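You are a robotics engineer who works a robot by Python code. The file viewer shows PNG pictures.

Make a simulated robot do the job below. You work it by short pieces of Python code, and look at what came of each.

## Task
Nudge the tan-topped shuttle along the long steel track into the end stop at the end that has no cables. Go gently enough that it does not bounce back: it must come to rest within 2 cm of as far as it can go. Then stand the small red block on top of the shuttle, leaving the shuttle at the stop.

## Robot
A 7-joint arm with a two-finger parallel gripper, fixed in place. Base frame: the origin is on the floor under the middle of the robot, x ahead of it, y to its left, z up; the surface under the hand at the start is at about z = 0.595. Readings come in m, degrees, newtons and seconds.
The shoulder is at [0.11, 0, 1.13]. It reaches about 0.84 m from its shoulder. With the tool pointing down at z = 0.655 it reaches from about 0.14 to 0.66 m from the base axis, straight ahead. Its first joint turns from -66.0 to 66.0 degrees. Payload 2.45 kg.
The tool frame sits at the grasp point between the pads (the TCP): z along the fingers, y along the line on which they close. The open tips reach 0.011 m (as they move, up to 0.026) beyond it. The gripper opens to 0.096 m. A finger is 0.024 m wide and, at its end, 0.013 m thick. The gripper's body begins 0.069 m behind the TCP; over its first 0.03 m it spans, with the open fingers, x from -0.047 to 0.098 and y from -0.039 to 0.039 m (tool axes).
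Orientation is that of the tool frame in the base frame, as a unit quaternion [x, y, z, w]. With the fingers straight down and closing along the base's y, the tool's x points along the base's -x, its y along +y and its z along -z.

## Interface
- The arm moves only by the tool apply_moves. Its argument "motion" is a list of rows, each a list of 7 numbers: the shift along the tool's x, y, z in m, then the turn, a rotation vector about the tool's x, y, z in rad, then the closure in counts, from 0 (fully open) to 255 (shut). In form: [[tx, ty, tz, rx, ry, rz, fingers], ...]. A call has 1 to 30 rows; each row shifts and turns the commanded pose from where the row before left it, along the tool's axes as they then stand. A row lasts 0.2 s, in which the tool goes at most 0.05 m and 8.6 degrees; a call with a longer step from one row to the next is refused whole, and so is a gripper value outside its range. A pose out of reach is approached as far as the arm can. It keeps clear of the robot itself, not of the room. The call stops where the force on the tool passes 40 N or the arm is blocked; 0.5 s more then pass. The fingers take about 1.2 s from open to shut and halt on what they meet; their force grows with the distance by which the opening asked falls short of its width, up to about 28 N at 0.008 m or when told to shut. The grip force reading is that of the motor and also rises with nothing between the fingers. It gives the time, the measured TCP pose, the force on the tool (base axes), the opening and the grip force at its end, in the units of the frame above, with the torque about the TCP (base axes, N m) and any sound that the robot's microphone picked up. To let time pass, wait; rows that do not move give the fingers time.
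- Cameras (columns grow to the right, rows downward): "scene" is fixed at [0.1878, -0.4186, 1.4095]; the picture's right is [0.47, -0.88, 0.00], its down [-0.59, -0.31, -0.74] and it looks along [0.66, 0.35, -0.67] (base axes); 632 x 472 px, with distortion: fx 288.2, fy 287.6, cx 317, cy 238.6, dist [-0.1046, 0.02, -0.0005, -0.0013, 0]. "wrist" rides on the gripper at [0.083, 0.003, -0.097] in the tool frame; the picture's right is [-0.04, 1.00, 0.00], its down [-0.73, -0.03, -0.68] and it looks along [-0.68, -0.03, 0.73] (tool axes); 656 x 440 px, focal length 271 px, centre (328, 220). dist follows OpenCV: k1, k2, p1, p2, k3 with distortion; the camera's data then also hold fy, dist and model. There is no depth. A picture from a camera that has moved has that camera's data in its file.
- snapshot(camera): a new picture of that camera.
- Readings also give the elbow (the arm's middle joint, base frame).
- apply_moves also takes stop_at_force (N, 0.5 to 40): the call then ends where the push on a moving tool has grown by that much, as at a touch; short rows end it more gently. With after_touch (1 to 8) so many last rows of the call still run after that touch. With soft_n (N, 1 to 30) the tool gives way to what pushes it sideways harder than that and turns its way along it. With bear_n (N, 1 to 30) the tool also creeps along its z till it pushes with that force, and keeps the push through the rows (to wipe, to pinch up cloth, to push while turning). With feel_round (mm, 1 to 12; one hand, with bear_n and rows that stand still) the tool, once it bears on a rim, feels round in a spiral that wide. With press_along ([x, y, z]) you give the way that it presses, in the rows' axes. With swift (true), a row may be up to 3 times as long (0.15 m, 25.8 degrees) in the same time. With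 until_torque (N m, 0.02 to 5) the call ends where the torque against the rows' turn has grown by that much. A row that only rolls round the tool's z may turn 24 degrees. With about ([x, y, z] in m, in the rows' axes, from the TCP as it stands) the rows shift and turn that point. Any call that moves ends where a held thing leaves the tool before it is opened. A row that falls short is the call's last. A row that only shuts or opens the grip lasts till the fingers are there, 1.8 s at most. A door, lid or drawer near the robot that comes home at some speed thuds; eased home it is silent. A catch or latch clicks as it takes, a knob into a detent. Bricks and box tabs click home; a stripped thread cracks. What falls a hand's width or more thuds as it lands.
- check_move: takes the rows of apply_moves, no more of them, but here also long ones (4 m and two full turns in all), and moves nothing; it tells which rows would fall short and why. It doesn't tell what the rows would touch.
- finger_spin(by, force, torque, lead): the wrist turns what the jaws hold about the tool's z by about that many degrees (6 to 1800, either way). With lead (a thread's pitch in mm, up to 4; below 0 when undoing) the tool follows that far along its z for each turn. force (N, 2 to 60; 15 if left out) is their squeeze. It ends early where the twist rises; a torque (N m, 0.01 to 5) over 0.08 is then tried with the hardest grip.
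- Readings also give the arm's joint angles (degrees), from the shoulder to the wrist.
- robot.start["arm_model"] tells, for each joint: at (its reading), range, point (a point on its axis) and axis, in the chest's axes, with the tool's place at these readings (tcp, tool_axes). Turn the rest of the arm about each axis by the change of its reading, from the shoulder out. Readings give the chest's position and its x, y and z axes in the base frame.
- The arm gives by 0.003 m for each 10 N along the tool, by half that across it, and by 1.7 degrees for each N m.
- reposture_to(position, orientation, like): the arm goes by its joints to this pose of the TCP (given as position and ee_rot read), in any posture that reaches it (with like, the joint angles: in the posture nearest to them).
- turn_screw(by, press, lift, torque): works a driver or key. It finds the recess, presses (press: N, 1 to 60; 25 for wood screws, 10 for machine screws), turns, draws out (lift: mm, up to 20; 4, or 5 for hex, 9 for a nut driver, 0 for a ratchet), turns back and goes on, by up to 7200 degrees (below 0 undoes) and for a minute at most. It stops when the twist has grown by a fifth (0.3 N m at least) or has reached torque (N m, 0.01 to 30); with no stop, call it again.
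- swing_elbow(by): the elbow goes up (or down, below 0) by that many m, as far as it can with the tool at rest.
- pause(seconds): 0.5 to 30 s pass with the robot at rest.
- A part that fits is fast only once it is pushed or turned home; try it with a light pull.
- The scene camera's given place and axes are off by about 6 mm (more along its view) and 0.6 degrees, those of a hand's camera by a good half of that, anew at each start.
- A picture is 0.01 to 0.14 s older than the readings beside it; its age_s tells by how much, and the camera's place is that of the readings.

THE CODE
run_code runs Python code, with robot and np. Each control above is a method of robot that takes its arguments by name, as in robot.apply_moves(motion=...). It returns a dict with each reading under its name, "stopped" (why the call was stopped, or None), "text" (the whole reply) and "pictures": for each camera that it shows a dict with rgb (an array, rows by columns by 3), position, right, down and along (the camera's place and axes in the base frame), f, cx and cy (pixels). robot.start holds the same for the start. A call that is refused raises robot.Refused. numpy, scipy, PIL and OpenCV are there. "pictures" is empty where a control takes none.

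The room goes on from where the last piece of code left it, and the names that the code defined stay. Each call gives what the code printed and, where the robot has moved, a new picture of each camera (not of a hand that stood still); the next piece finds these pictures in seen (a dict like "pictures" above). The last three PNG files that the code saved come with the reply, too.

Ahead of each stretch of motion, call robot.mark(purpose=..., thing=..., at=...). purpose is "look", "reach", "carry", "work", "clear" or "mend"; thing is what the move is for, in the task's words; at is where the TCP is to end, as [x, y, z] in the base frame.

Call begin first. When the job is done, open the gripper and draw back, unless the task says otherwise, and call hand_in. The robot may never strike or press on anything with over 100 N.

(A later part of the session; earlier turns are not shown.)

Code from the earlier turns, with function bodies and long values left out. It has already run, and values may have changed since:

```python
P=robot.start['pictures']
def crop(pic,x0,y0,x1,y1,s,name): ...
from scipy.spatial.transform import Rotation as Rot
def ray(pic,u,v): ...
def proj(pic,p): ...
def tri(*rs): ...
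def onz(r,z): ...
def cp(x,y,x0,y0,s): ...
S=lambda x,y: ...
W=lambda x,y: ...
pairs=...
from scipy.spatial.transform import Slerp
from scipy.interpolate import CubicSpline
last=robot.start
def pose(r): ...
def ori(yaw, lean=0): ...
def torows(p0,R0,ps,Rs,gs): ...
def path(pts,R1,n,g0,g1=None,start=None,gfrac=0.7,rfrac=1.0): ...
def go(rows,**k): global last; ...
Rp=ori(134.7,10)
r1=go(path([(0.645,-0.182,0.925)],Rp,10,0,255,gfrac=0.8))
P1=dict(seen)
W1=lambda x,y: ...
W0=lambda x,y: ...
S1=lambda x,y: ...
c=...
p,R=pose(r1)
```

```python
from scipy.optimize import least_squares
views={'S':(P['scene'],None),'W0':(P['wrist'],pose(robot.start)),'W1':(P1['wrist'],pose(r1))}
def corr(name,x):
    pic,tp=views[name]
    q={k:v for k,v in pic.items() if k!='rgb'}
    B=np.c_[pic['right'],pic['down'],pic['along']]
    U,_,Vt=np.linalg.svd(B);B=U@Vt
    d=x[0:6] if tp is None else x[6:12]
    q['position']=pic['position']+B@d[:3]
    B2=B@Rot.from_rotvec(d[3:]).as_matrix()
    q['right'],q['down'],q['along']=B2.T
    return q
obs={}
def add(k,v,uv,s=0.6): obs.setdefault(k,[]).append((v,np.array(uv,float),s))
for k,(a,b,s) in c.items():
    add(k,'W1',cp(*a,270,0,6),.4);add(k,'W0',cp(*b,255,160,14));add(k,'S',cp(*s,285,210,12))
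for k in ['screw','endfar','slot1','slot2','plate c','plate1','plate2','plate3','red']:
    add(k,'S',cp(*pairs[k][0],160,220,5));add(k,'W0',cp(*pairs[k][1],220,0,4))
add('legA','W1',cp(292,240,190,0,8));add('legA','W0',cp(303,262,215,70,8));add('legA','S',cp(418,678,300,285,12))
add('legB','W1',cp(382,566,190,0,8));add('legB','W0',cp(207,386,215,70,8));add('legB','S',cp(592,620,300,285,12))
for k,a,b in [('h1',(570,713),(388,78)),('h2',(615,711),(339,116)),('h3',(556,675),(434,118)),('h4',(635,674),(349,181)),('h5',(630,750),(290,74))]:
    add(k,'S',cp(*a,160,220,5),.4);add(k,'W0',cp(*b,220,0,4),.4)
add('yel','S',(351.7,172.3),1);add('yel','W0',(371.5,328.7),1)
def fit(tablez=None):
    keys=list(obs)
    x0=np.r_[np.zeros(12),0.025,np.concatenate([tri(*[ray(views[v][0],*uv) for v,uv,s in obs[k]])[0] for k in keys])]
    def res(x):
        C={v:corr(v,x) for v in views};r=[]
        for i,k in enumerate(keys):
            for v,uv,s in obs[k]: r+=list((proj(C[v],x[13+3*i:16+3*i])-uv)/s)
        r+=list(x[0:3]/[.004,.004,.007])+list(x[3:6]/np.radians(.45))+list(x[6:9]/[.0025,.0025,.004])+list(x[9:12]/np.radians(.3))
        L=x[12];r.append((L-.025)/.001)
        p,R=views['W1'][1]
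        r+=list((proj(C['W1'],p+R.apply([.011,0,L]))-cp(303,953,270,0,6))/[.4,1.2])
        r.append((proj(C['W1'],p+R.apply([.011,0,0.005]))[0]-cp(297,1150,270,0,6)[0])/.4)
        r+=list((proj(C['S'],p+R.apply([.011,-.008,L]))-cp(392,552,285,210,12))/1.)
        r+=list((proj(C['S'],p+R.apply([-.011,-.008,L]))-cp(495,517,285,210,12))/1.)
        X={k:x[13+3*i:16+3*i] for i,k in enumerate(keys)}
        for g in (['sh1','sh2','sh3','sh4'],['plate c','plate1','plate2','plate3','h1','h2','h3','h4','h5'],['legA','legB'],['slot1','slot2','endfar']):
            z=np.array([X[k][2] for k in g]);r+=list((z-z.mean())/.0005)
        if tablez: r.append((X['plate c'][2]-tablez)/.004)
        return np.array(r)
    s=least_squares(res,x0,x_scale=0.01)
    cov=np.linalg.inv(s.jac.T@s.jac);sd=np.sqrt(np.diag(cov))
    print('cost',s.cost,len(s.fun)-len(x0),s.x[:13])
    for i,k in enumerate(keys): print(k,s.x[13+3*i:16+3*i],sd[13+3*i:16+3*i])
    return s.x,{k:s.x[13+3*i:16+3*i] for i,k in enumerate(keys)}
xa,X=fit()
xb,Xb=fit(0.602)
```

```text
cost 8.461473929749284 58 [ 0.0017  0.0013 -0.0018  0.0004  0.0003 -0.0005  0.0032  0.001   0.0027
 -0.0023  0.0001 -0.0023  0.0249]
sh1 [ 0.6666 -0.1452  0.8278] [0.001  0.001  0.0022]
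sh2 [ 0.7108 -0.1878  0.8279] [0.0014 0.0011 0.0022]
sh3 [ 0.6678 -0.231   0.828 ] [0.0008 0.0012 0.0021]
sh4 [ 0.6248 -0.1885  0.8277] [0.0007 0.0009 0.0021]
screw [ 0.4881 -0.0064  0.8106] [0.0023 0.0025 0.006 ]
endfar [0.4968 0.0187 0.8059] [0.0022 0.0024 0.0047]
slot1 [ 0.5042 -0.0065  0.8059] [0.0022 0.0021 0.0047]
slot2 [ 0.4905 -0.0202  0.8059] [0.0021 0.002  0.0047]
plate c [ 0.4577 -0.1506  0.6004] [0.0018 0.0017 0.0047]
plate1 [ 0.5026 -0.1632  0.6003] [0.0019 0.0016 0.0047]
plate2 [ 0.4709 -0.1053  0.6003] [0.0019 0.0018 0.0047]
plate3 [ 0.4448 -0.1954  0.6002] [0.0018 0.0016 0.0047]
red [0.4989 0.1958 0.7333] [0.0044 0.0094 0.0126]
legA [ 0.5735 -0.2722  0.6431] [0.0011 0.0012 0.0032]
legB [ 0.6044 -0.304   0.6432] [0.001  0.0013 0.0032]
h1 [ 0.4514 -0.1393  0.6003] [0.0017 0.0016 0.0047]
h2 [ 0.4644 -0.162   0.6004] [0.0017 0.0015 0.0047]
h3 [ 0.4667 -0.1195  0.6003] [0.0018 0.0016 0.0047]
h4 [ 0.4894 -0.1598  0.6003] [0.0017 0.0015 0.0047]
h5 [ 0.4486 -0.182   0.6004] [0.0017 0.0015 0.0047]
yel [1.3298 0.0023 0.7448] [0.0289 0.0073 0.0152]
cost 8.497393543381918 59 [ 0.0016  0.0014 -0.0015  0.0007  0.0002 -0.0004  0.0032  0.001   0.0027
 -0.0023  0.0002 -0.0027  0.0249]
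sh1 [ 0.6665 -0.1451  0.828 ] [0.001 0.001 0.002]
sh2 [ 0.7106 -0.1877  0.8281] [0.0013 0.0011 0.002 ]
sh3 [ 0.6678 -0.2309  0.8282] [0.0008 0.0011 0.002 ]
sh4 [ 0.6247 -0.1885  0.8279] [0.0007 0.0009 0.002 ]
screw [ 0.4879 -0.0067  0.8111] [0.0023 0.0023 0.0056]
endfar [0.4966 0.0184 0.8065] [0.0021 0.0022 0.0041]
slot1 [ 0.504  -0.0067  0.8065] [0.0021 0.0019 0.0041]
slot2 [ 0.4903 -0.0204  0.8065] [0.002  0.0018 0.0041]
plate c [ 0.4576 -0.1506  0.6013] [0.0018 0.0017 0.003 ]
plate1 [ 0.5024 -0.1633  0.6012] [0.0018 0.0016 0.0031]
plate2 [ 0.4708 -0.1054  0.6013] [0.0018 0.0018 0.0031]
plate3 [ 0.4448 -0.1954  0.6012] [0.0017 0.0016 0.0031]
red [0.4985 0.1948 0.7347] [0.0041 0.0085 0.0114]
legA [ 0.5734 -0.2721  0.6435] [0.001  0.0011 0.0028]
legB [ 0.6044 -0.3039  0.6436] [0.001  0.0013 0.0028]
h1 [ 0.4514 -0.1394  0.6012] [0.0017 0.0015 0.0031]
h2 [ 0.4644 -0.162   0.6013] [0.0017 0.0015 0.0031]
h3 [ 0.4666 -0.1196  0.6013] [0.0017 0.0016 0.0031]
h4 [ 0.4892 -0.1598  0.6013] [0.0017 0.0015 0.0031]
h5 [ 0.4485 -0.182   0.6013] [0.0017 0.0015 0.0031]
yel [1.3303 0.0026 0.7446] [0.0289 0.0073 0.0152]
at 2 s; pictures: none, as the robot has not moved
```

```python
C={v:corr(v,xb) for v in views}
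sc=np.mean([Xb[k] for k in ('sh1','sh2','sh3','sh4')],axis=0)
scr=Xb['screw'];u=(scr-sc);u[2]=0;u/=np.linalg.norm(u);vv=np.array([-u[1],u[0],0])
print(sc,u,np.degrees(np.arctan2(u[1],u[0])))
def tc(p): return np.array([(p-sc)@u,(p-sc)@vv,p[2]])
def onplane(r,n,c):
    o,d=r;return o+d*(c-o@n)/(d@n)
w1=lambda x,y: ray(C['W1'],*cp(x,y,270,0,6))
for k in Xb: 
    if k[:2] in('sh','sl','sc','en'): print(k,tc(Xb[k]))
front=u@sc+0.0315
for pt in [(150,497),(165,437),(722,462),(705,413),(400,440),(420,392),(420,322)]: print(pt,tc(onplane(w1(*pt),u,front)))
for z in (0.805,0.81,0.815):
    print(z)
    for pt in [(330,430),(318,0),(533,410),(548,0),(235,420),(208,0),(630,400),(660,0),(500,960),(497,1190),(575,960),(553,1190)]: print('  W1',pt,tc(onz(w1(*pt),z)))
    for pt in [(620,250),(870,0),(770,345),(1049,95),(850,395),(1049,235),(240,610),(0,860),(390,700),(170,909),(470,745),(295,909)]: print('  W0',pt,tc(onz(ray(C['W0'],*cp(*pt,255,160,14)),z)))
    for pt in [(0,762),(310,695),(0,800),(320,735),(620,660),(959,580),(600,628),(959,545)]: print('  S',pt,tc(onz(ray(C['S'],*cp(*pt,285,210,12)),z)))
```

```text
[ 0.6674 -0.1881  0.828 ] [-0.7034  0.7108  0.    ] 134.6986131035128
sh1 [ 0.0312 -0.0295  0.828 ]
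sh2 [-0.0301 -0.031   0.8281]
sh3 [-0.0307  0.0299  0.8282]
sh4 [0.0297 0.0306 0.8279]
screw [ 0.2552 -0.      0.8111]
endfar [ 0.2669 -0.0238  0.8065]
slot1 [ 0.2438 -0.0114  0.8065]
slot2 [0.2437 0.008  0.8065]
(150, 497) [0.0315 0.0311 0.8281]
(165, 437) [0.0315 0.0303 0.8142]
(722, 462) [ 0.0315 -0.0308  0.825 ]
(705, 413) [ 0.0315 -0.0306  0.8132]
(400, 440) [0.0315 0.0038 0.817 ]
(420, 392) [0.0315 0.0012 0.8052]
(420, 322) [0.0315 0.0006 0.7858]
0.805
  W1 (330, 430) [0.0276 0.0119 0.805 ]
  W1 (318, 0) [0.0681 0.0113 0.805 ]
  W1 (533, 410) [ 0.029 -0.012  0.805]
  W1 (548, 0) [ 0.0673 -0.0114  0.805 ]
  W1 (235, 420) [0.0291 0.023  0.805 ]
  W1 (208, 0) [0.0685 0.0221 0.805 ]
  W1 (630, 400) [ 0.0297 -0.0233  0.805 ]
  W1 (660, 0) [ 0.0669 -0.0224  0.805 ]
  W1 (500, 960) [-0.0531 -0.0114  0.805 ]
  W1 (497, 1190) [-0.1068 -0.0129  0.805 ]
  W1 (575, 960) [-0.0535 -0.0232  0.805 ]
  W1 (553, 1190) [-0.1072 -0.0232  0.805 ]
  W0 (620, 250) [0.0257 0.008  0.805 ]
  W0 (870, 0) [0.0718 0.0086 0.805 ]
  W0 (770, 345) [ 0.0275 -0.0143  0.805 ]
  W0 (1049, 95) [ 0.0767 -0.0149  0.805 ]
  W0 (850, 395) [ 0.0285 -0.0264  0.805 ]
  W0 (1049, 235) [ 0.0626 -0.0282  0.805 ]
  W0 (240, 610) [-0.052   0.0088  0.805 ]
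  W0 (0, 860) [-0.1117  0.0071  0.805 ]
  W0 (390, 700) [-0.0511 -0.0148  0.805 ]
  W0 (170, 909) [-0.1034 -0.0155  0.805 ]
  W0 (470, 745) [-0.0501 -0.0274  0.805 ]
  W0 (295, 909) [-0.0914 -0.0283  0.805 ]
  S (0, 762) [ 0.1066 -0.0273  0.805 ]
  S (310, 695) [ 0.0322 -0.027   0.805 ]
  S (0, 800) [ 0.109 -0.016  0.805]
  S (320, 735) [ 0.0333 -0.0142  0.805 ]
  S (620, 660) [-0.0415 -0.0166  0.805 ]
  S (959, 580) [-0.1298 -0.0177  0.805 ]
  S (600, 628) [-0.0404 -0.0279  0.805 ]
  S (959, 545) [-0.1347 -0.0289  0.805 ]
0.81
  W1 (330, 430) [0.0298 0.0117 0.81  ]
  W1 (318, 0) [0.0693 0.0112 0.81  ]
  W1 (533, 410) [ 0.0311 -0.0115  0.81  ]
  W1 (548, 0) [ 0.0685 -0.0109  0.81  ]
  W1 (235, 420) [0.0313 0.0226 0.81  ]
  W1 (208, 0) [0.0697 0.0217 0.81  ]
  W1 (630, 400) [ 0.0318 -0.0225  0.81  ]
  W1 (660, 0) [ 0.0682 -0.0217  0.81  ]
  W1 (500, 960) [-0.0489 -0.0109  0.81  ]
  W1 (497, 1190) [-0.1013 -0.0124  0.81  ]
  W1 (575, 960) [-0.0493 -0.0224  0.81  ]
  W1 (553, 1190) [-0.1017 -0.0224  0.81  ]
  W0 (620, 250) [0.0285 0.0098 0.81  ]
  W0 (870, 0) [0.0741 0.0104 0.81  ]
  W0 (770, 345) [ 0.0303 -0.0121  0.81  ]
  W0 (1049, 95) [ 0.079  -0.0128  0.81  ]
  W0 (850, 395) [ 0.0314 -0.0242  0.81  ]
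  W0 (1049, 235) [ 0.0651 -0.0259  0.81  ]
  W0 (240, 610) [-0.0481  0.0106  0.81  ]
  W0 (0, 860) [-0.107   0.0089  0.81  ]
  W0 (390, 700) [-0.0472 -0.0126  0.81  ]
  W0 (170, 909) [-0.0988 -0.0133  0.81  ]
  W0 (470, 745) [-0.0462 -0.0251  0.81  ]
  W0 (295, 909) [-0.087 -0.026  0.81 ]
  S (0, 762) [ 0.1071 -0.0229  0.81  ]
  S (310, 695) [ 0.0333 -0.0226  0.81  ]
  S (0, 800) [ 0.1095 -0.0117  0.81  ]
  S (320, 735) [ 0.0345 -0.0099  0.81  ]
  S (620, 660) [-0.0398 -0.0123  0.81  ]
  S (959, 580) [-0.1273 -0.0134  0.81  ]
  S (600, 628) [-0.0387 -0.0235  0.81  ]
  S (959, 545) [-0.1322 -0.0244  0.81  ]
0.815
  W1 (330, 430) [0.032  0.0116 0.815 ]
  W1 (318, 0) [0.0705 0.0111 0.815 ]
  W1 (533, 410) [ 0.0333 -0.011   0.815 ]
  W1 (548, 0) [ 0.0697 -0.0104  0.815 ]
  W1 (235, 420) [0.0334 0.0222 0.815 ]
  W1 (208, 0) [0.0708 0.0214 0.815 ]
  W1 (630, 400) [ 0.0339 -0.0217  0.815 ]
  W1 (660, 0) [ 0.0694 -0.0209  0.815 ]
  W1 (500, 960) [-0.0447 -0.0104  0.815 ]
  W1 (497, 1190) [-0.0957 -0.0119  0.815 ]
  W1 (575, 960) [-0.0451 -0.0216  0.815 ]
  W1 (553, 1190) [-0.0961 -0.0217  0.815 ]
  W0 (620, 250) [0.0314 0.0116 0.815 ]
  W0 (870, 0) [0.0764 0.0122 0.815 ]
  W0 (770, 345) [ 0.0332 -0.01    0.815 ]
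  W0 (1049, 95) [ 0.0812 -0.0107  0.815 ]
  W0 (850, 395) [ 0.0342 -0.0219  0.815 ]
  W0 (1049, 235) [ 0.0675 -0.0236  0.815 ]
  W0 (240, 610) [-0.0442  0.0124  0.815 ]
  W0 (0, 860) [-0.1023  0.0108  0.815 ]
  W0 (390, 700) [-0.0433 -0.0105  0.815 ]
  W0 (170, 909) [-0.0943 -0.0112  0.815 ]
  W0 (470, 745) [-0.0423 -0.0228  0.815 ]
  W0 (295, 909) [-0.0825 -0.0237  0.815 ]
  S (0, 762) [ 0.1076 -0.0185  0.815 ]
  S (310, 695) [ 0.0345 -0.0182  0.815 ]
  S (0, 800) [ 0.11   -0.0073  0.815 ]
  S (320, 735) [ 0.0356 -0.0056  0.815 ]
  S (620, 660) [-0.038 -0.008  0.815]
  S (959, 580) [-0.1248 -0.0091  0.815 ]
  S (600, 628) [-0.0369 -0.0191  0.815 ]
  S (959, 545) [-0.1296 -0.02    0.815 ]
at 2 s; pictures: none, as the robot has not moved
```

```python
def T(s,t,z): 
    p=sc+u*s+vv*t;p[2]=z;return p
print(tc(pose(last)[0]))
robot.mark(purpose='reach',thing='tan-topped shuttle',at=T(-0.053,0,0.847).tolist())
rows=path([T(-0.028,0,0.899),T(-0.049,0,0.869),T(-0.053,0,0.847)],Rp,9,255)
print(robot.check_move(motion=rows)['text'])
r2=go(rows);print(tc(pose(last)[0]))
crop(r2['pictures']['wrist'],220,0,440,260,4,'a.png')
crop(r2['pictures']['scene'],295,220,385,310,11,'b.png')
```

```text
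[0.0198 0.0139 0.9244]
every row is in reach
t: 4.6
position: [0.7048, -0.2244, 0.848]
ee_rot: [0.385, 0.918, -0.034, 0.083]
wrist_force: [-0.2, -1.1, -0.2]
moment: [-0.01, 0.01, 0.03]
finger_gap: 0.0
gripper_force: 21.2
joint angles: [15.9, 79.0, -10.6, 37.2, 6.9, 54.9, 24.8]
elbow: [0.4183, -0.0954, 1.1652]
joints allow a turn about the tool's z of: [160.0, -210.0]
chest position: [0.1087, -0.0, 1.1293]
chest axes: [[1.0, 0.0, 0.0], [0.0, 1.0, 0.0], [0.0, 0.0, 1.0]]
[-0.0521 -0.001   0.848 ]
Traceback (most recent call last):
  File "code9", line 9, in <module>
    crop(r2['pictures']['wrist'],220,0,440,260,4,'a.png')
         ~~~~~~~~~~~~~~^^^^^^^^^
KeyError: 'wrist'
at 5 s; pictures: scene, wrist
```

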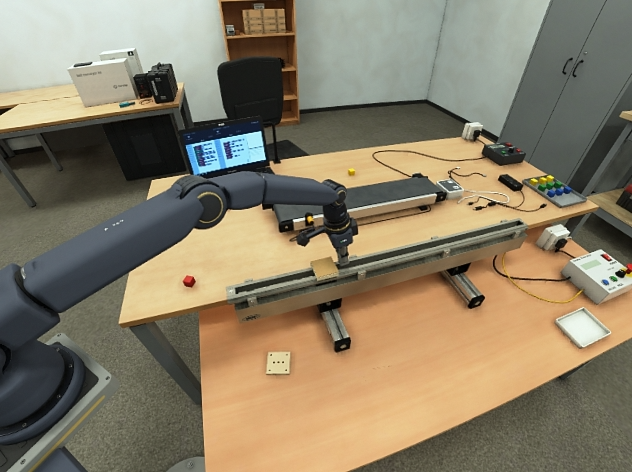

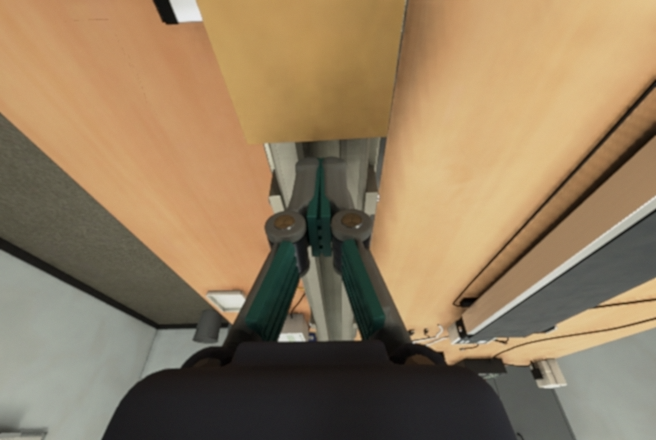

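```python
P2=dict(seen)
views['W2']=(P2['wrist'],pose(r2))
crop(P2['wrist'],230,100,410,220,6,'a.png')
crop(P2['scene'],295,220,385,310,11,'b.png')
C2=corr('W2',xb)
for k in ('sh2','sh3'): print(k,(proj(C2,Xb[k])+.5-[230,100])*6-.5)
p,R=pose(r2);print(tc(p+R.apply([.012,0,.025])))
```

```text
sh2 [930.6146 240.8498]
sh3 [103.2855 279.0006]
[-0.0448 -0.0011  0.8213]
at 5 s; pictures: a.png, b.png
```

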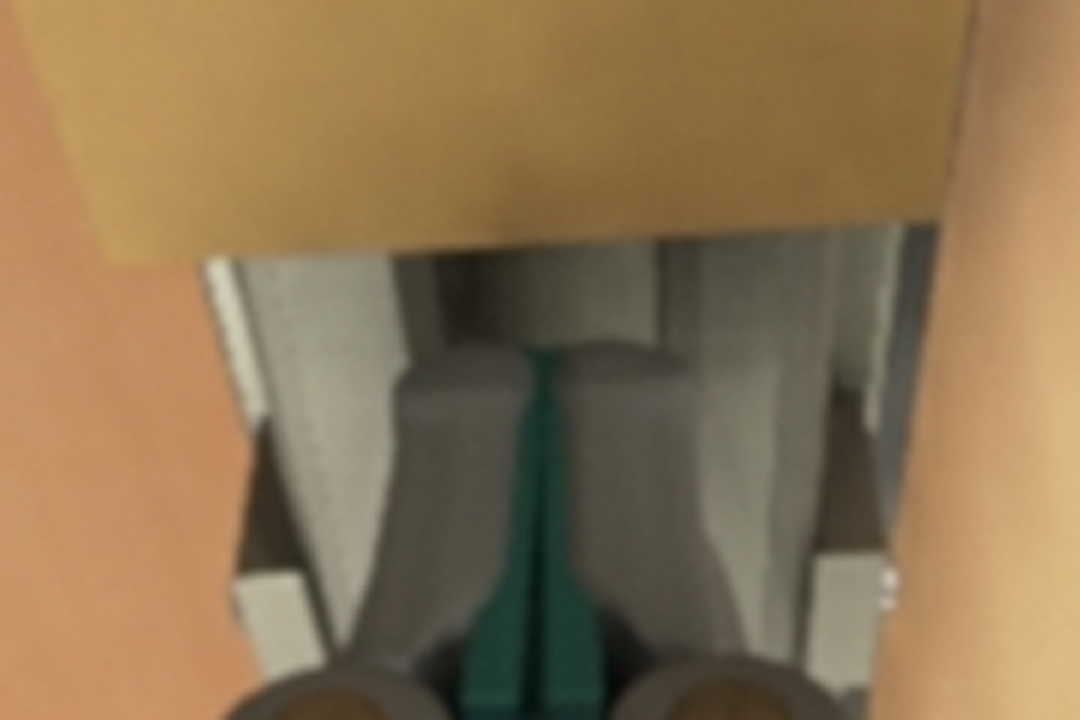

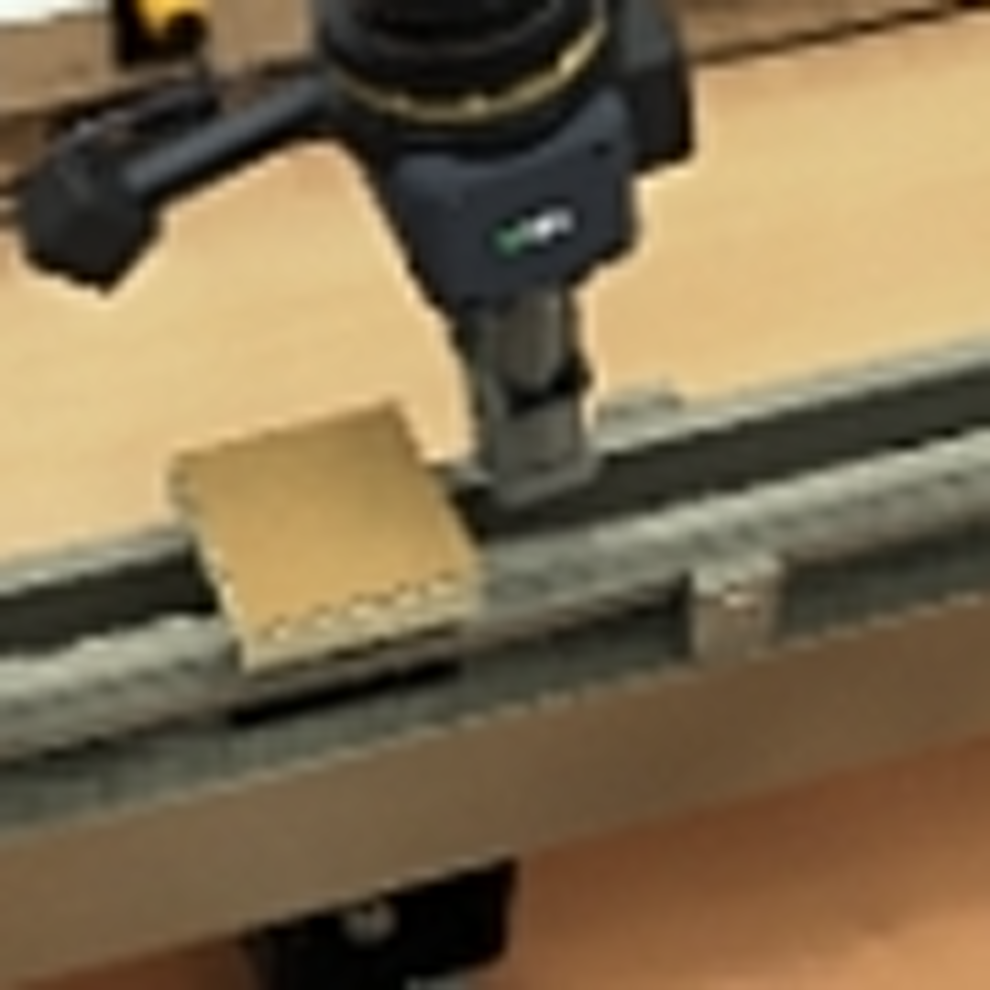

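```python
robot.mark(purpose='work',thing='tan-topped shuttle',at=T(0.175,0,0.8455).tolist())
p0,R0=pose(last)
ss=np.r_[-0.049,-0.046,-0.043,-0.040,-0.037,-0.033,np.linspace(-0.033,0.137,19)[1:],0.141,0.144,0.146]
zs=np.interp(ss,[-0.052,-0.044],[0.848,0.8455])
rows=torows(p0,R0,[T(s,0,z) for s,z in zip(ss,zs)],[R0]*len(ss),[255]*len(ss))
print(len(rows),robot.check_move(motion=rows)['text'])
r3=go(rows,stop_at_force=6);print(tc(pose(last)[0]))
```

```text
27 every row is in reach
t: 13.8
position: [0.567, -0.0827, 0.846]
ee_rot: [0.383, 0.919, -0.033, 0.085]
wrist_force: [0.5, 0.2, 0.5]
moment: [0.04, 0.01, -0.01]
finger_gap: 0.0
gripper_force: 21.2
joint angles: [-1.6, 52.1, -12.0, 101.0, 8.6, 19.6, 32.4]
elbow: [0.379, 0.0021, 1.3074]
joints allow a turn about the tool's z of: [180.0, -260.0]
chest position: [0.1087, -0.0, 1.1293]
chest axes: [[1.0, 0.0, 0.0], [0.0, 1.0, 0.0], [0.0, 0.0, 1.0]]
[ 0.1455 -0.0027  0.846 ]
at 14 s; pictures: scene, wrist
```

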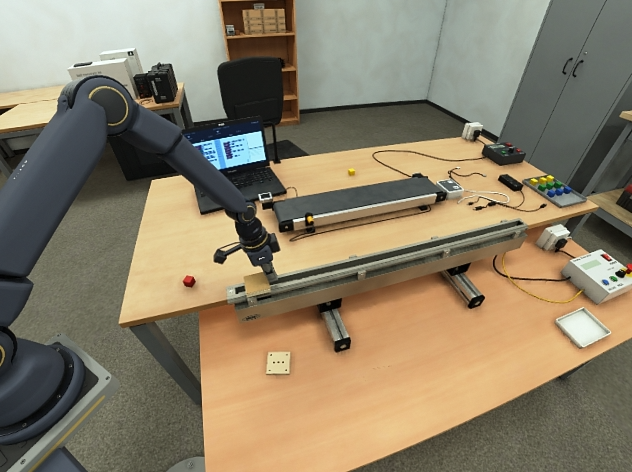

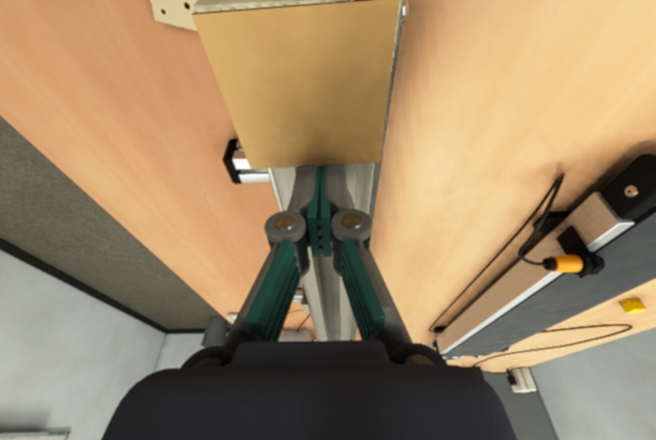

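```python
P3=dict(seen)
views['W3']=(P3['wrist'],pose(r3));C3=corr('W3',xb)
crop(P3['wrist'],180,0,430,220,4,'a.png')
crop(P3['scene'],215,245,305,325,12,'b.png')
for pt in [(251,168),(381,162),(194,14),(398,0)]: print(pt,tc(onz(ray(C3,*pt),0.8272)))
```

```text
(251, 168) [0.1554 0.0298 0.8272]
(381, 162) [ 0.1563 -0.0318  0.8272]
(194, 14) [0.2163 0.0306 0.8272]
(398, 0) [ 0.2172 -0.0295  0.8272]
at 14 s; pictures: a.png, b.png
```

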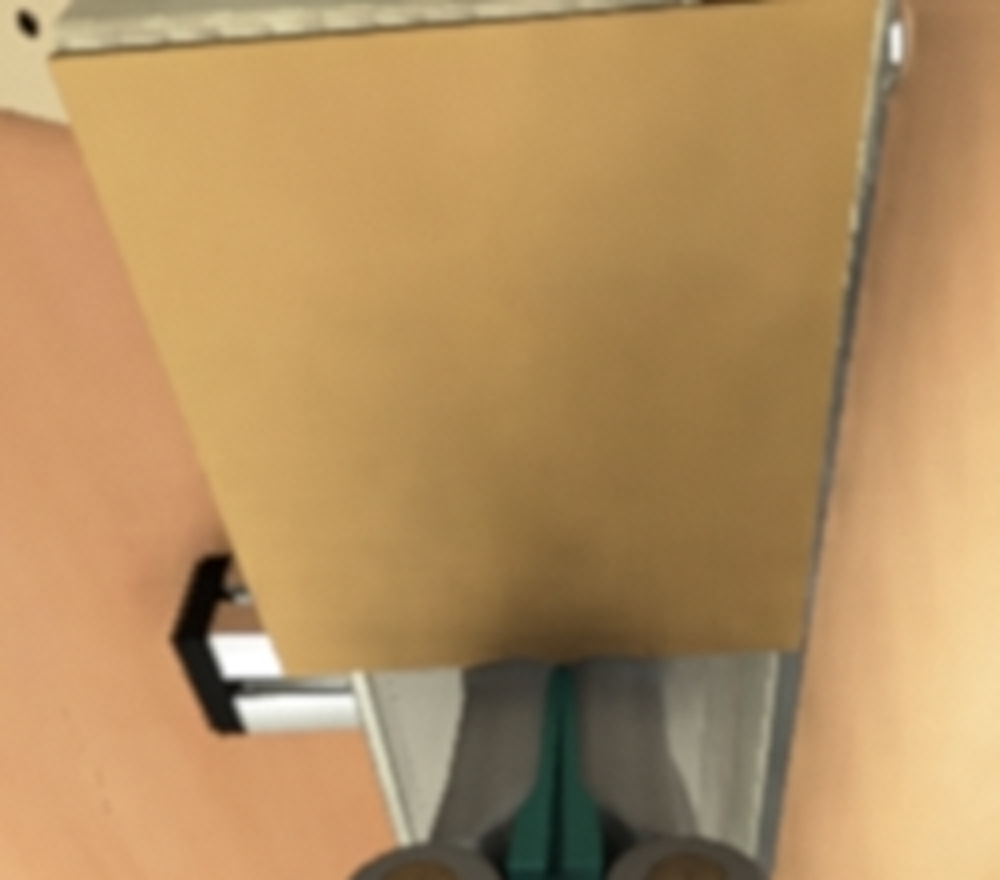

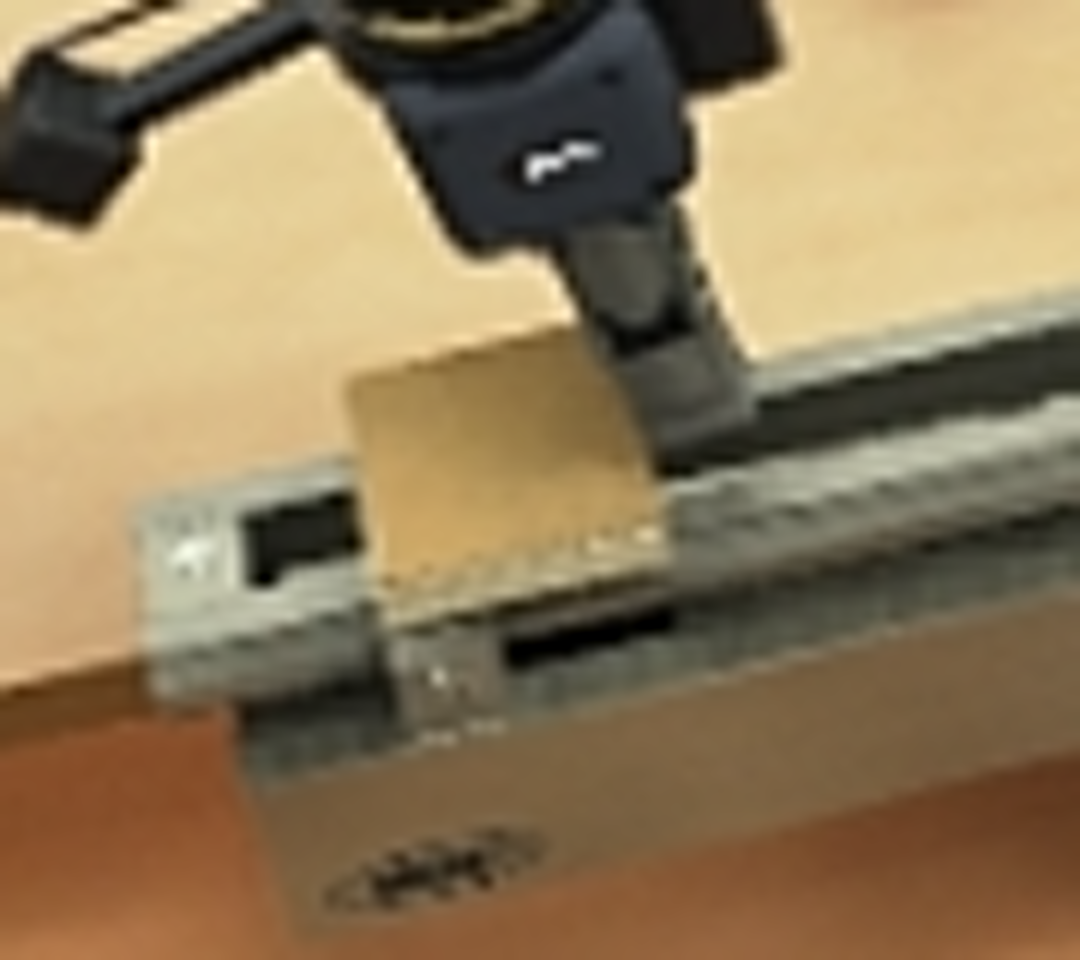

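```python
p0,R0=pose(last)
rows=torows(p0,R0,[p0+u*0.0015*(i+1) for i in range(30)],[R0]*30,[255]*30)
r4=go(rows,stop_at_force=3.5);print(tc(pose(last)[0]))
```

```text
t: 18.6
position: [0.5453, -0.062, 0.8466]
ee_rot: [0.383, 0.919, -0.033, 0.085]
wrist_force: [0.7, -0.3, 0.3]
moment: [0.0, -0.01, 0.0]
finger_gap: 0.0
gripper_force: 21.4
joint angles: [-4.9, 50.1, -12.5, 106.5, 9.3, 16.4, 34.2]
elbow: [0.3736, 0.0181, 1.316]
joints allow a turn about the tool's z of: [190.0, -270.0]
chest position: [0.1087, -0.0, 1.1293]
chest axes: [[1.0, 0.0, 0.0], [0.0, 1.0, 0.0], [0.0, 0.0, 1.0]]
stopped in row 22: the force on the tool changed by as much as was asked; the commanded pose now lies on the row's line, as far along as the tool got
[ 0.1755 -0.0019  0.8466]
at 19 s; pictures: scene, wrist
```

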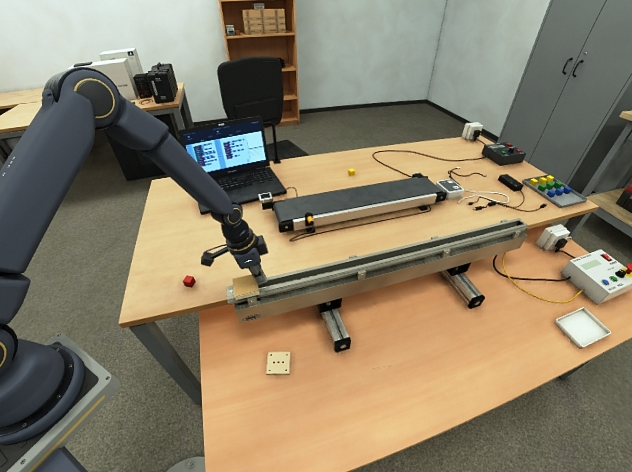

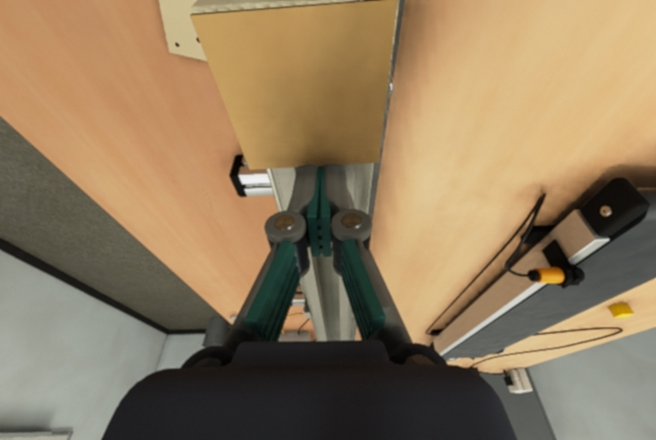

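```python
P4=dict(seen)
views['W4']=(P4['wrist'],pose(r4));C4=corr('W4',xb)
crop(P4['scene'],215,245,305,325,12,'b.png')
q=[onz(ray(C4,*pt),0.8272) for pt in [(249,169),(379,162),(192,14),(396,0)]]
for a in q: print(tc(a))
shc=np.mean(q,axis=0);print(shc)
# cube fit on corners
sobs={'tl':(310,180),'tr':(460,212),'tn':(375,365),'tw':(200,335)}
sp=lambda x,y: cp(x,y,175,268,25); wp=lambda x,y: cp(x,y,515,38,20)
# corner order: A(+x,+y) B(+x,-y) C(-x,-y) D(-x,+y)
top_s=[(310,180),(462,212),(375,365),(197,335)];top_w=[(690,580),(328,695),(372,345),(757,220)]
bot_s={1:(522,340),2:(420,490),3:(265,462)};bot_w={1:(165,600),2:(218,278),3:(560,160)}
def cube(x):
    cx,cy,zt,a,w,h=x;R=Rot.from_euler('z',a)
    t=[np.array([cx,cy,zt])+R.apply([sx*w/2,sy*w/2,0]) for sx,sy in((1,1),(1,-1),(-1,-1),(-1,1))]
    return t,[p-[0,0,h] for p in t]
def res(x):
    t,b=cube(x);r=[]
    for i in range(4): r+=list(proj(C['S'],t[i])-sp(*top_s[i]))+list(proj(C['W0'],t[i])-wp(*top_w[i]))
    for i in (1,2,3): r+=list(proj(C['S'],b[i])-sp(*bot_s[i]))+list(proj(C['W0'],b[i])-wp(*bot_w[i]))
    return r
s=least_squares(res,[.498,.195,.735,0.3,.025,.025],x_scale=0.01);print(s.x,np.degrees(s.x[3]),np.round(s.fun,1));cb=s.x
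```

```text
[0.1853 0.0307 0.8272]
[ 0.1868 -0.031   0.8272]
[0.2467 0.0308 0.8272]
[ 0.2475 -0.0291  0.8272]
[ 0.5148 -0.0344  0.8272]
[0.498  0.1929 0.7376 0.2897 0.0239 0.0236] 16.59631057048046 [-0.1  0.3 -0.1 -0.2  0.6  0.3  0.2 -0.2  0.2 -0.   0.6  0.   0.5 -0.1
 -0.   0.1  0.3  0.   0.1  0.3  0.7 -0.2 -0.3 -0.2  0.1 -0.3  0.3 -0.3]
at 19 s; pictures: b.png
```

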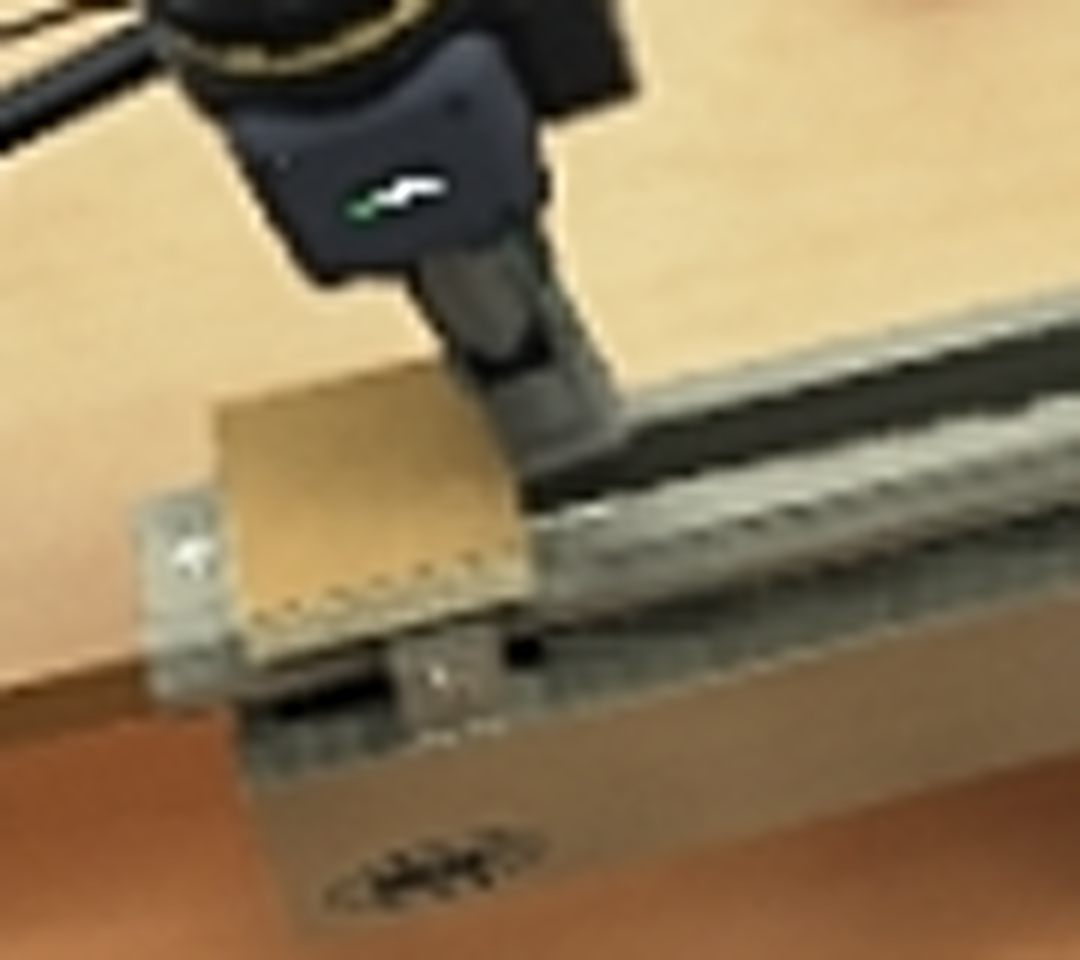

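```python
Rg=ori(106.6,0)
p0,R0=pose(last)
robot.mark(purpose='clear',thing='tan-topped shuttle',at=T(0.168,-0.002,0.875).tolist())
n=15
pts=np.array([p0,T(0.170,-0.002,0.868),(0.543,-0.04,0.898),(0.515,0.08,0.888),(0.499,0.175,0.835),(0.498,0.193,0.795)])
d=np.r_[0,np.cumsum(np.linalg.norm(np.diff(pts,axis=0),axis=1))];d/=d[-1]
t=np.arange(1,n+1)/n;s_=0.2*t+0.8*(0.5-0.5*np.cos(np.pi*t))
ps=CubicSpline(d,pts,bc_type='natural')(s_)
Rs=Slerp([0,1],Rot.concatenate([R0,Rg]))(np.clip((s_-0.08)/0.8,0,1))
gs=np.round(np.interp(t,[0.2,0.7],[255,105]))
rows=torows(p0,R0,ps,[Rs[i] for i in range(n)],gs)
for p in ps: print(p,tc(p))
print(robot.check_move(motion=rows)['text'])
print('laptop corner',onz(ray(C['S'],201,213),0.714))
robot.mark(purpose='reach',thing='small red block',at=[0.498,0.193,0.74])
r5=go(rows)
```

```text
[ 0.547  -0.0643  0.854 ] [ 0.1727 -0.0015  0.854 ]
[ 0.5492 -0.0659  0.8668] [ 0.17   -0.0019  0.8668]
[ 0.5482 -0.0587  0.883 ] [ 0.1758 -0.0062  0.883 ]
[ 0.5428 -0.0392  0.8985] [ 0.1935 -0.0161  0.8985]
[ 0.5359 -0.0135  0.9071] [ 0.2166 -0.0293  0.9071]
[0.5288 0.0157 0.9068] [ 0.2424 -0.0448  0.9068]
[0.5217 0.0475 0.8991] [ 0.2699 -0.0621  0.8991]
[0.5149 0.0805 0.8878] [ 0.2982 -0.0805  0.8878]
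[0.5087 0.1129 0.8764] [ 0.3256 -0.0989  0.8764]
[0.5038 0.1413 0.8637] [ 0.3492 -0.1154  0.8637]
[0.5005 0.163  0.8486] [ 0.367  -0.1283  0.8486]
[0.4988 0.1773 0.8315] [ 0.3783 -0.1371  0.8315]
[0.4982 0.1855 0.815 ] [ 0.3846 -0.1425  0.815 ]
[0.4981 0.1904 0.8023] [ 0.3881 -0.1458  0.8023]
[0.498 0.193 0.795] [ 0.39   -0.1476  0.795 ]
every row is in reach
laptop corner [0.7859 0.4333 0.714 ]
t: 22.0
position: [0.498, 0.1926, 0.7947]
ee_rot: [0.599, 0.801, -0.001, 0.0]
wrist_force: [0.6, 0.2, 0.6]
moment: [-0.02, -0.01, 0.0]
finger_gap: 0.056
gripper_force: 0.2
joint angles: [-36.8, 59.9, -13.8, 97.7, 28.0, 26.0, 77.8]
elbow: [0.3471, 0.1711, 1.2681]
joints allow a turn about the tool's z of: [120.0, -320.0]
chest position: [0.1087, -0.0, 1.1293]
chest axes: [[1.0, 0.0, 0.0], [0.0, 1.0, 0.0], [0.0, 0.0, 1.0]]
at 22 s; pictures: scene, wrist
```

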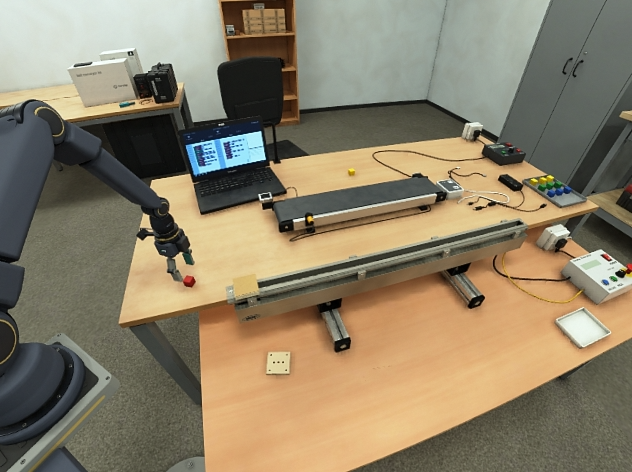

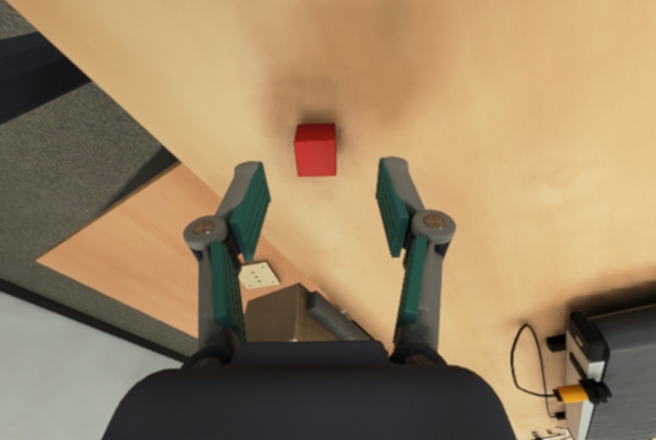

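```python
P5=dict(seen)
views['W5']=(P5['wrist'],pose(r5));C5=corr('W5',xb)
crop(P5['wrist'],280,110,350,190,12,'a.png')
crop(P5['scene'],215,245,305,325,12,'b.png')
t_,b_=cube(cb)
for p in t_+b_: print((proj(C5,p)+.5-[280,110])*12-.5)
```

```text
[737.4847 237.965 ]
[742.3828 663.13  ]
[300.782  679.0978]
[251.0823 257.5976]
[723.7287  48.7238]
[729.3477 451.7877]
[327.1615 467.1723]
[284.7149  67.2672]
at 22 s; pictures: a.png, b.png
```

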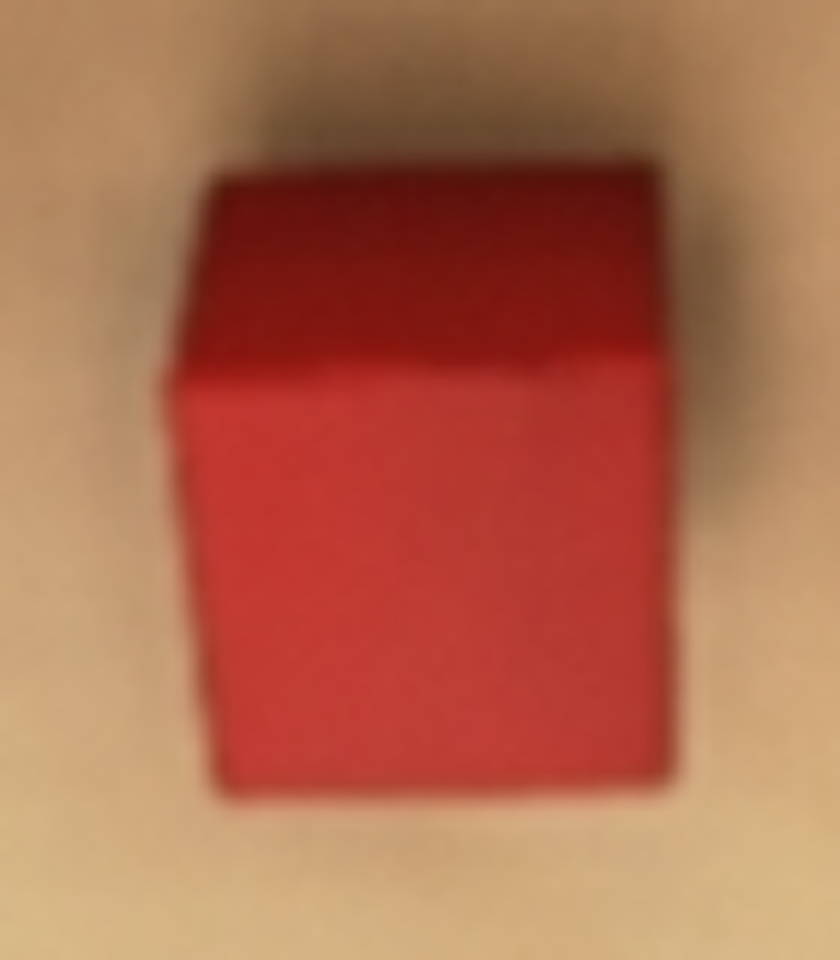

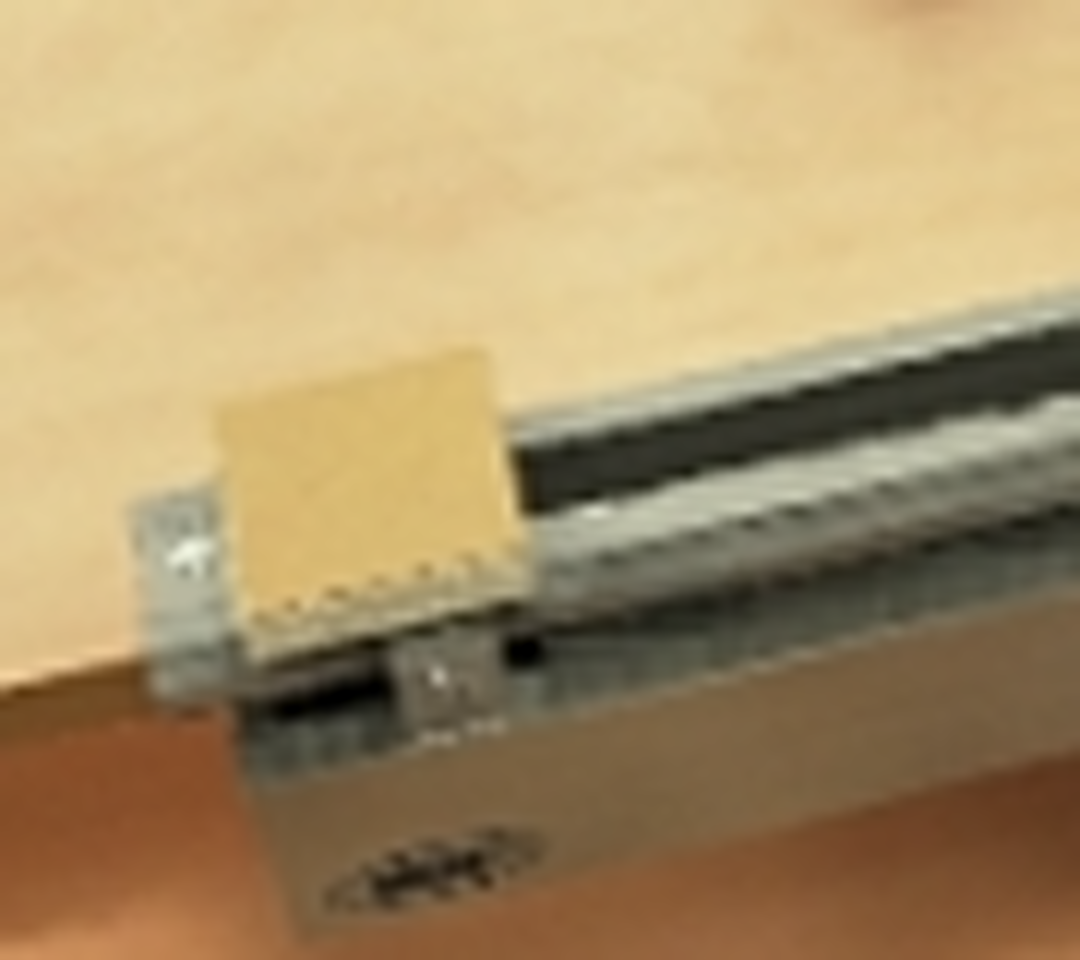

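```python
w5=lambda x,y: cp(x,y,280,110,12)
top5=[(675,355),(678,790),(220,805),(165,378)];bot5={0:(662,158),3:(212,172)}
def res2(x):
    t,b=cube(x);r=list(np.array(res(x))*0.5)
    for i in range(4): r+=list(proj(C5,t[i])-w5(*top5[i]))
    for i in bot5: r+=list(proj(C5,b[i])-w5(*bot5[i]))
    return r
s=least_squares(res2,cb,x_scale=0.01);print(s.x,np.degrees(s.x[3]),np.round(s.fun,1));cb2=s.x
```

```text
[0.4954 0.1885 0.7436 0.2842 0.0245 0.0235] 16.28324651512068 [-0.2  0.   0.1 -0.3  0.3  0.  -0.1 -0.3  0.  -0.   0.2 -0.6  0.  -0.1
  0.3 -0.6  0.2 -0.1 -0.2 -0.   0.3 -0.1 -0.3 -0.7 -0.1 -0.2  0.4 -0.8
 -0.2  0.5  0.3 -0.1  0.4 -0.2  0.2 -0.   0.3 -0.1 -0.2  0.1]
at 22 s; pictures: none, as the robot has not moved
```

```python
Rg=ori(106.3,0)
gp=np.array([0.4954,0.1885,0.750])
robot.mark(purpose='reach',thing='small red block',at=gp.tolist())
rows=path([(0.4959,0.1893,0.772),gp],Rg,5,105,125,gfrac=1.0)+[[0,0,0,0,0,0,255]]
r6=go(rows)
```

```text
t: 24.4
position: [0.4969, 0.1878, 0.749]
ee_rot: [0.599, 0.801, -0.002, -0.001]
wrist_force: [0.0, 0.4, 0.3]
moment: [0.03, 0.0, 0.01]
finger_gap: 0.0254
gripper_force: 27.4
joint angles: [-34.6, 66.6, -11.5, 94.6, 29.1, 22.1, 76.3]
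elbow: [0.3657, 0.1704, 1.2294]
joints allow a turn about the tool's z of: [120.0, -320.0]
chest position: [0.1087, -0.0, 1.1293]
chest axes: [[1.0, 0.0, 0.0], [0.0, 1.0, 0.0], [0.0, 0.0, 1.0]]
at 24 s; pictures: scene, wrist
```

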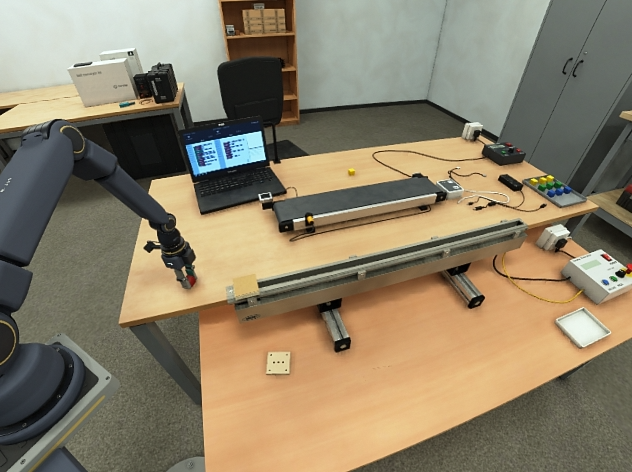

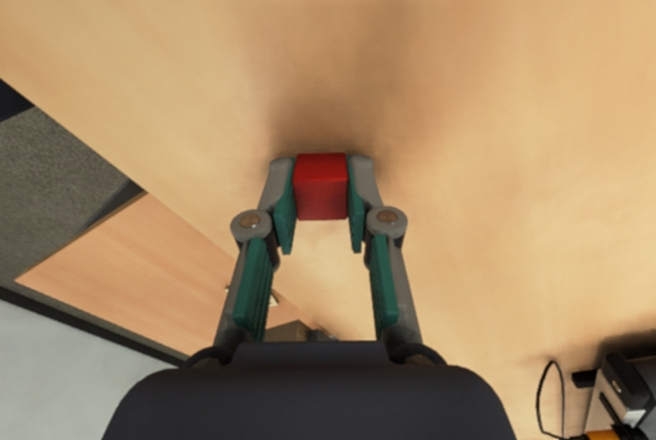

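```python
Rq=ori(134.7,0)
tgt=np.array([shc[0],shc[1],0.858])
robot.mark(purpose='carry',thing='small red block',at=tgt.tolist())
rows=path([(0.497,0.180,0.80),(0.502,0.115,0.875),(0.511,0.01,0.900),(shc[0],shc[1]+0.003,0.884),(shc[0],shc[1],0.870)],Rq,14,255,rfrac=0.9)
p,R=pose(last)
for r in rows:
    p=p+R.apply(r[:3]);R=R*Rot.from_rotvec(r[3:6]);print(p)
print(robot.check_move(motion=rows)['text'])
r7=go(rows)
```

```text
[0.4968 0.1872 0.7578]
[0.4968 0.1858 0.7724]
[0.4969 0.1824 0.7919]
[0.4974 0.1737 0.8147]
[0.4986 0.1577 0.8385]
[0.5004 0.135  0.8608]
[0.5026 0.1081 0.8791]
[0.5049 0.0795 0.8917]
[0.5074 0.0498 0.8986]
[0.5101 0.0199 0.9003]
[ 0.5127 -0.008   0.898 ]
[ 0.5145 -0.0265  0.8903]
[ 0.5149 -0.0331  0.8789]
[ 0.5148 -0.0344  0.87  ]
every row is in reach
t: 27.6
position: [0.5148, -0.035, 0.8696]
ee_rot: [0.386, 0.922, -0.001, 0.0]
wrist_force: [-0.6, 0.0, -0.1]
moment: [-0.02, 0.05, 0.0]
finger_gap: 0.0254
gripper_force: 28.5
joint angles: [-2.0, 45.1, -8.7, 108.5, 13.1, 27.4, 29.5]
elbow: [0.3571, 0.0052, 1.3385]
joints allow a turn about the tool's z of: [180.0, -260.0]
chest position: [0.1087, -0.0, 1.1293]
chest axes: [[1.0, 0.0, 0.0], [0.0, 1.0, 0.0], [0.0, 0.0, 1.0]]
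at 28 s; pictures: scene, wrist
```

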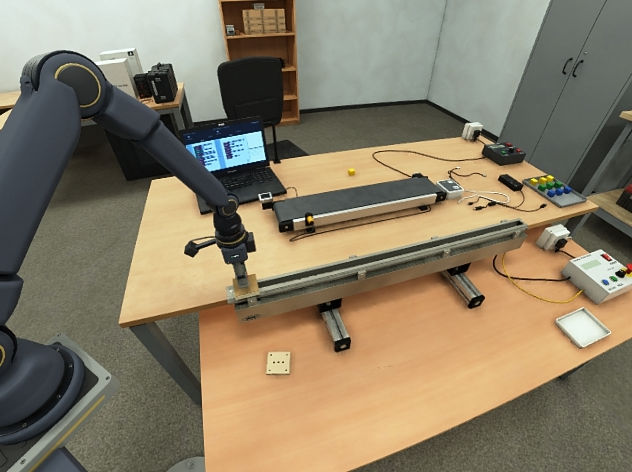

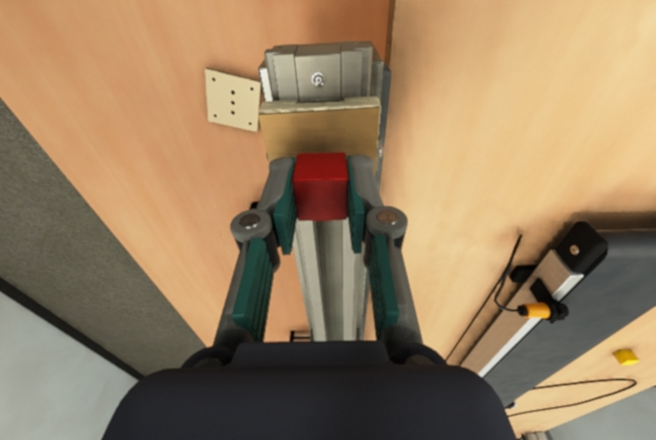

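```python
rows=[[0,0,0.003,0,0,0,255]]*2+[[0,0,0.0015,0,0,0,255]]*9
r8=go(rows,stop_at_force=2.5)
```

```text
t: 29.9
position: [0.5152, -0.0357, 0.8571]
ee_rot: [0.386, 0.922, -0.001, 0.0]
wrist_force: [-1.3, 0.7, 0.2]
moment: [0.0, 0.06, 0.0]
finger_gap: 0.0254
gripper_force: 28.0
joint angles: [-1.5, 47.0, -8.2, 108.1, 13.4, 25.9, 29.3]
elbow: [0.3651, 0.0058, 1.3305]
joints allow a turn about the tool's z of: [180.0, -270.0]
chest position: [0.1087, -0.0, 1.1293]
chest axes: [[1.0, 0.0, 0.0], [0.0, 1.0, 0.0], [0.0, 0.0, 1.0]]
stopped in row 9: the force on the tool changed by as much as was asked; the commanded pose now lies on the row's line, as far along as the tool got
at 30 s; pictures: scene, wrist
```

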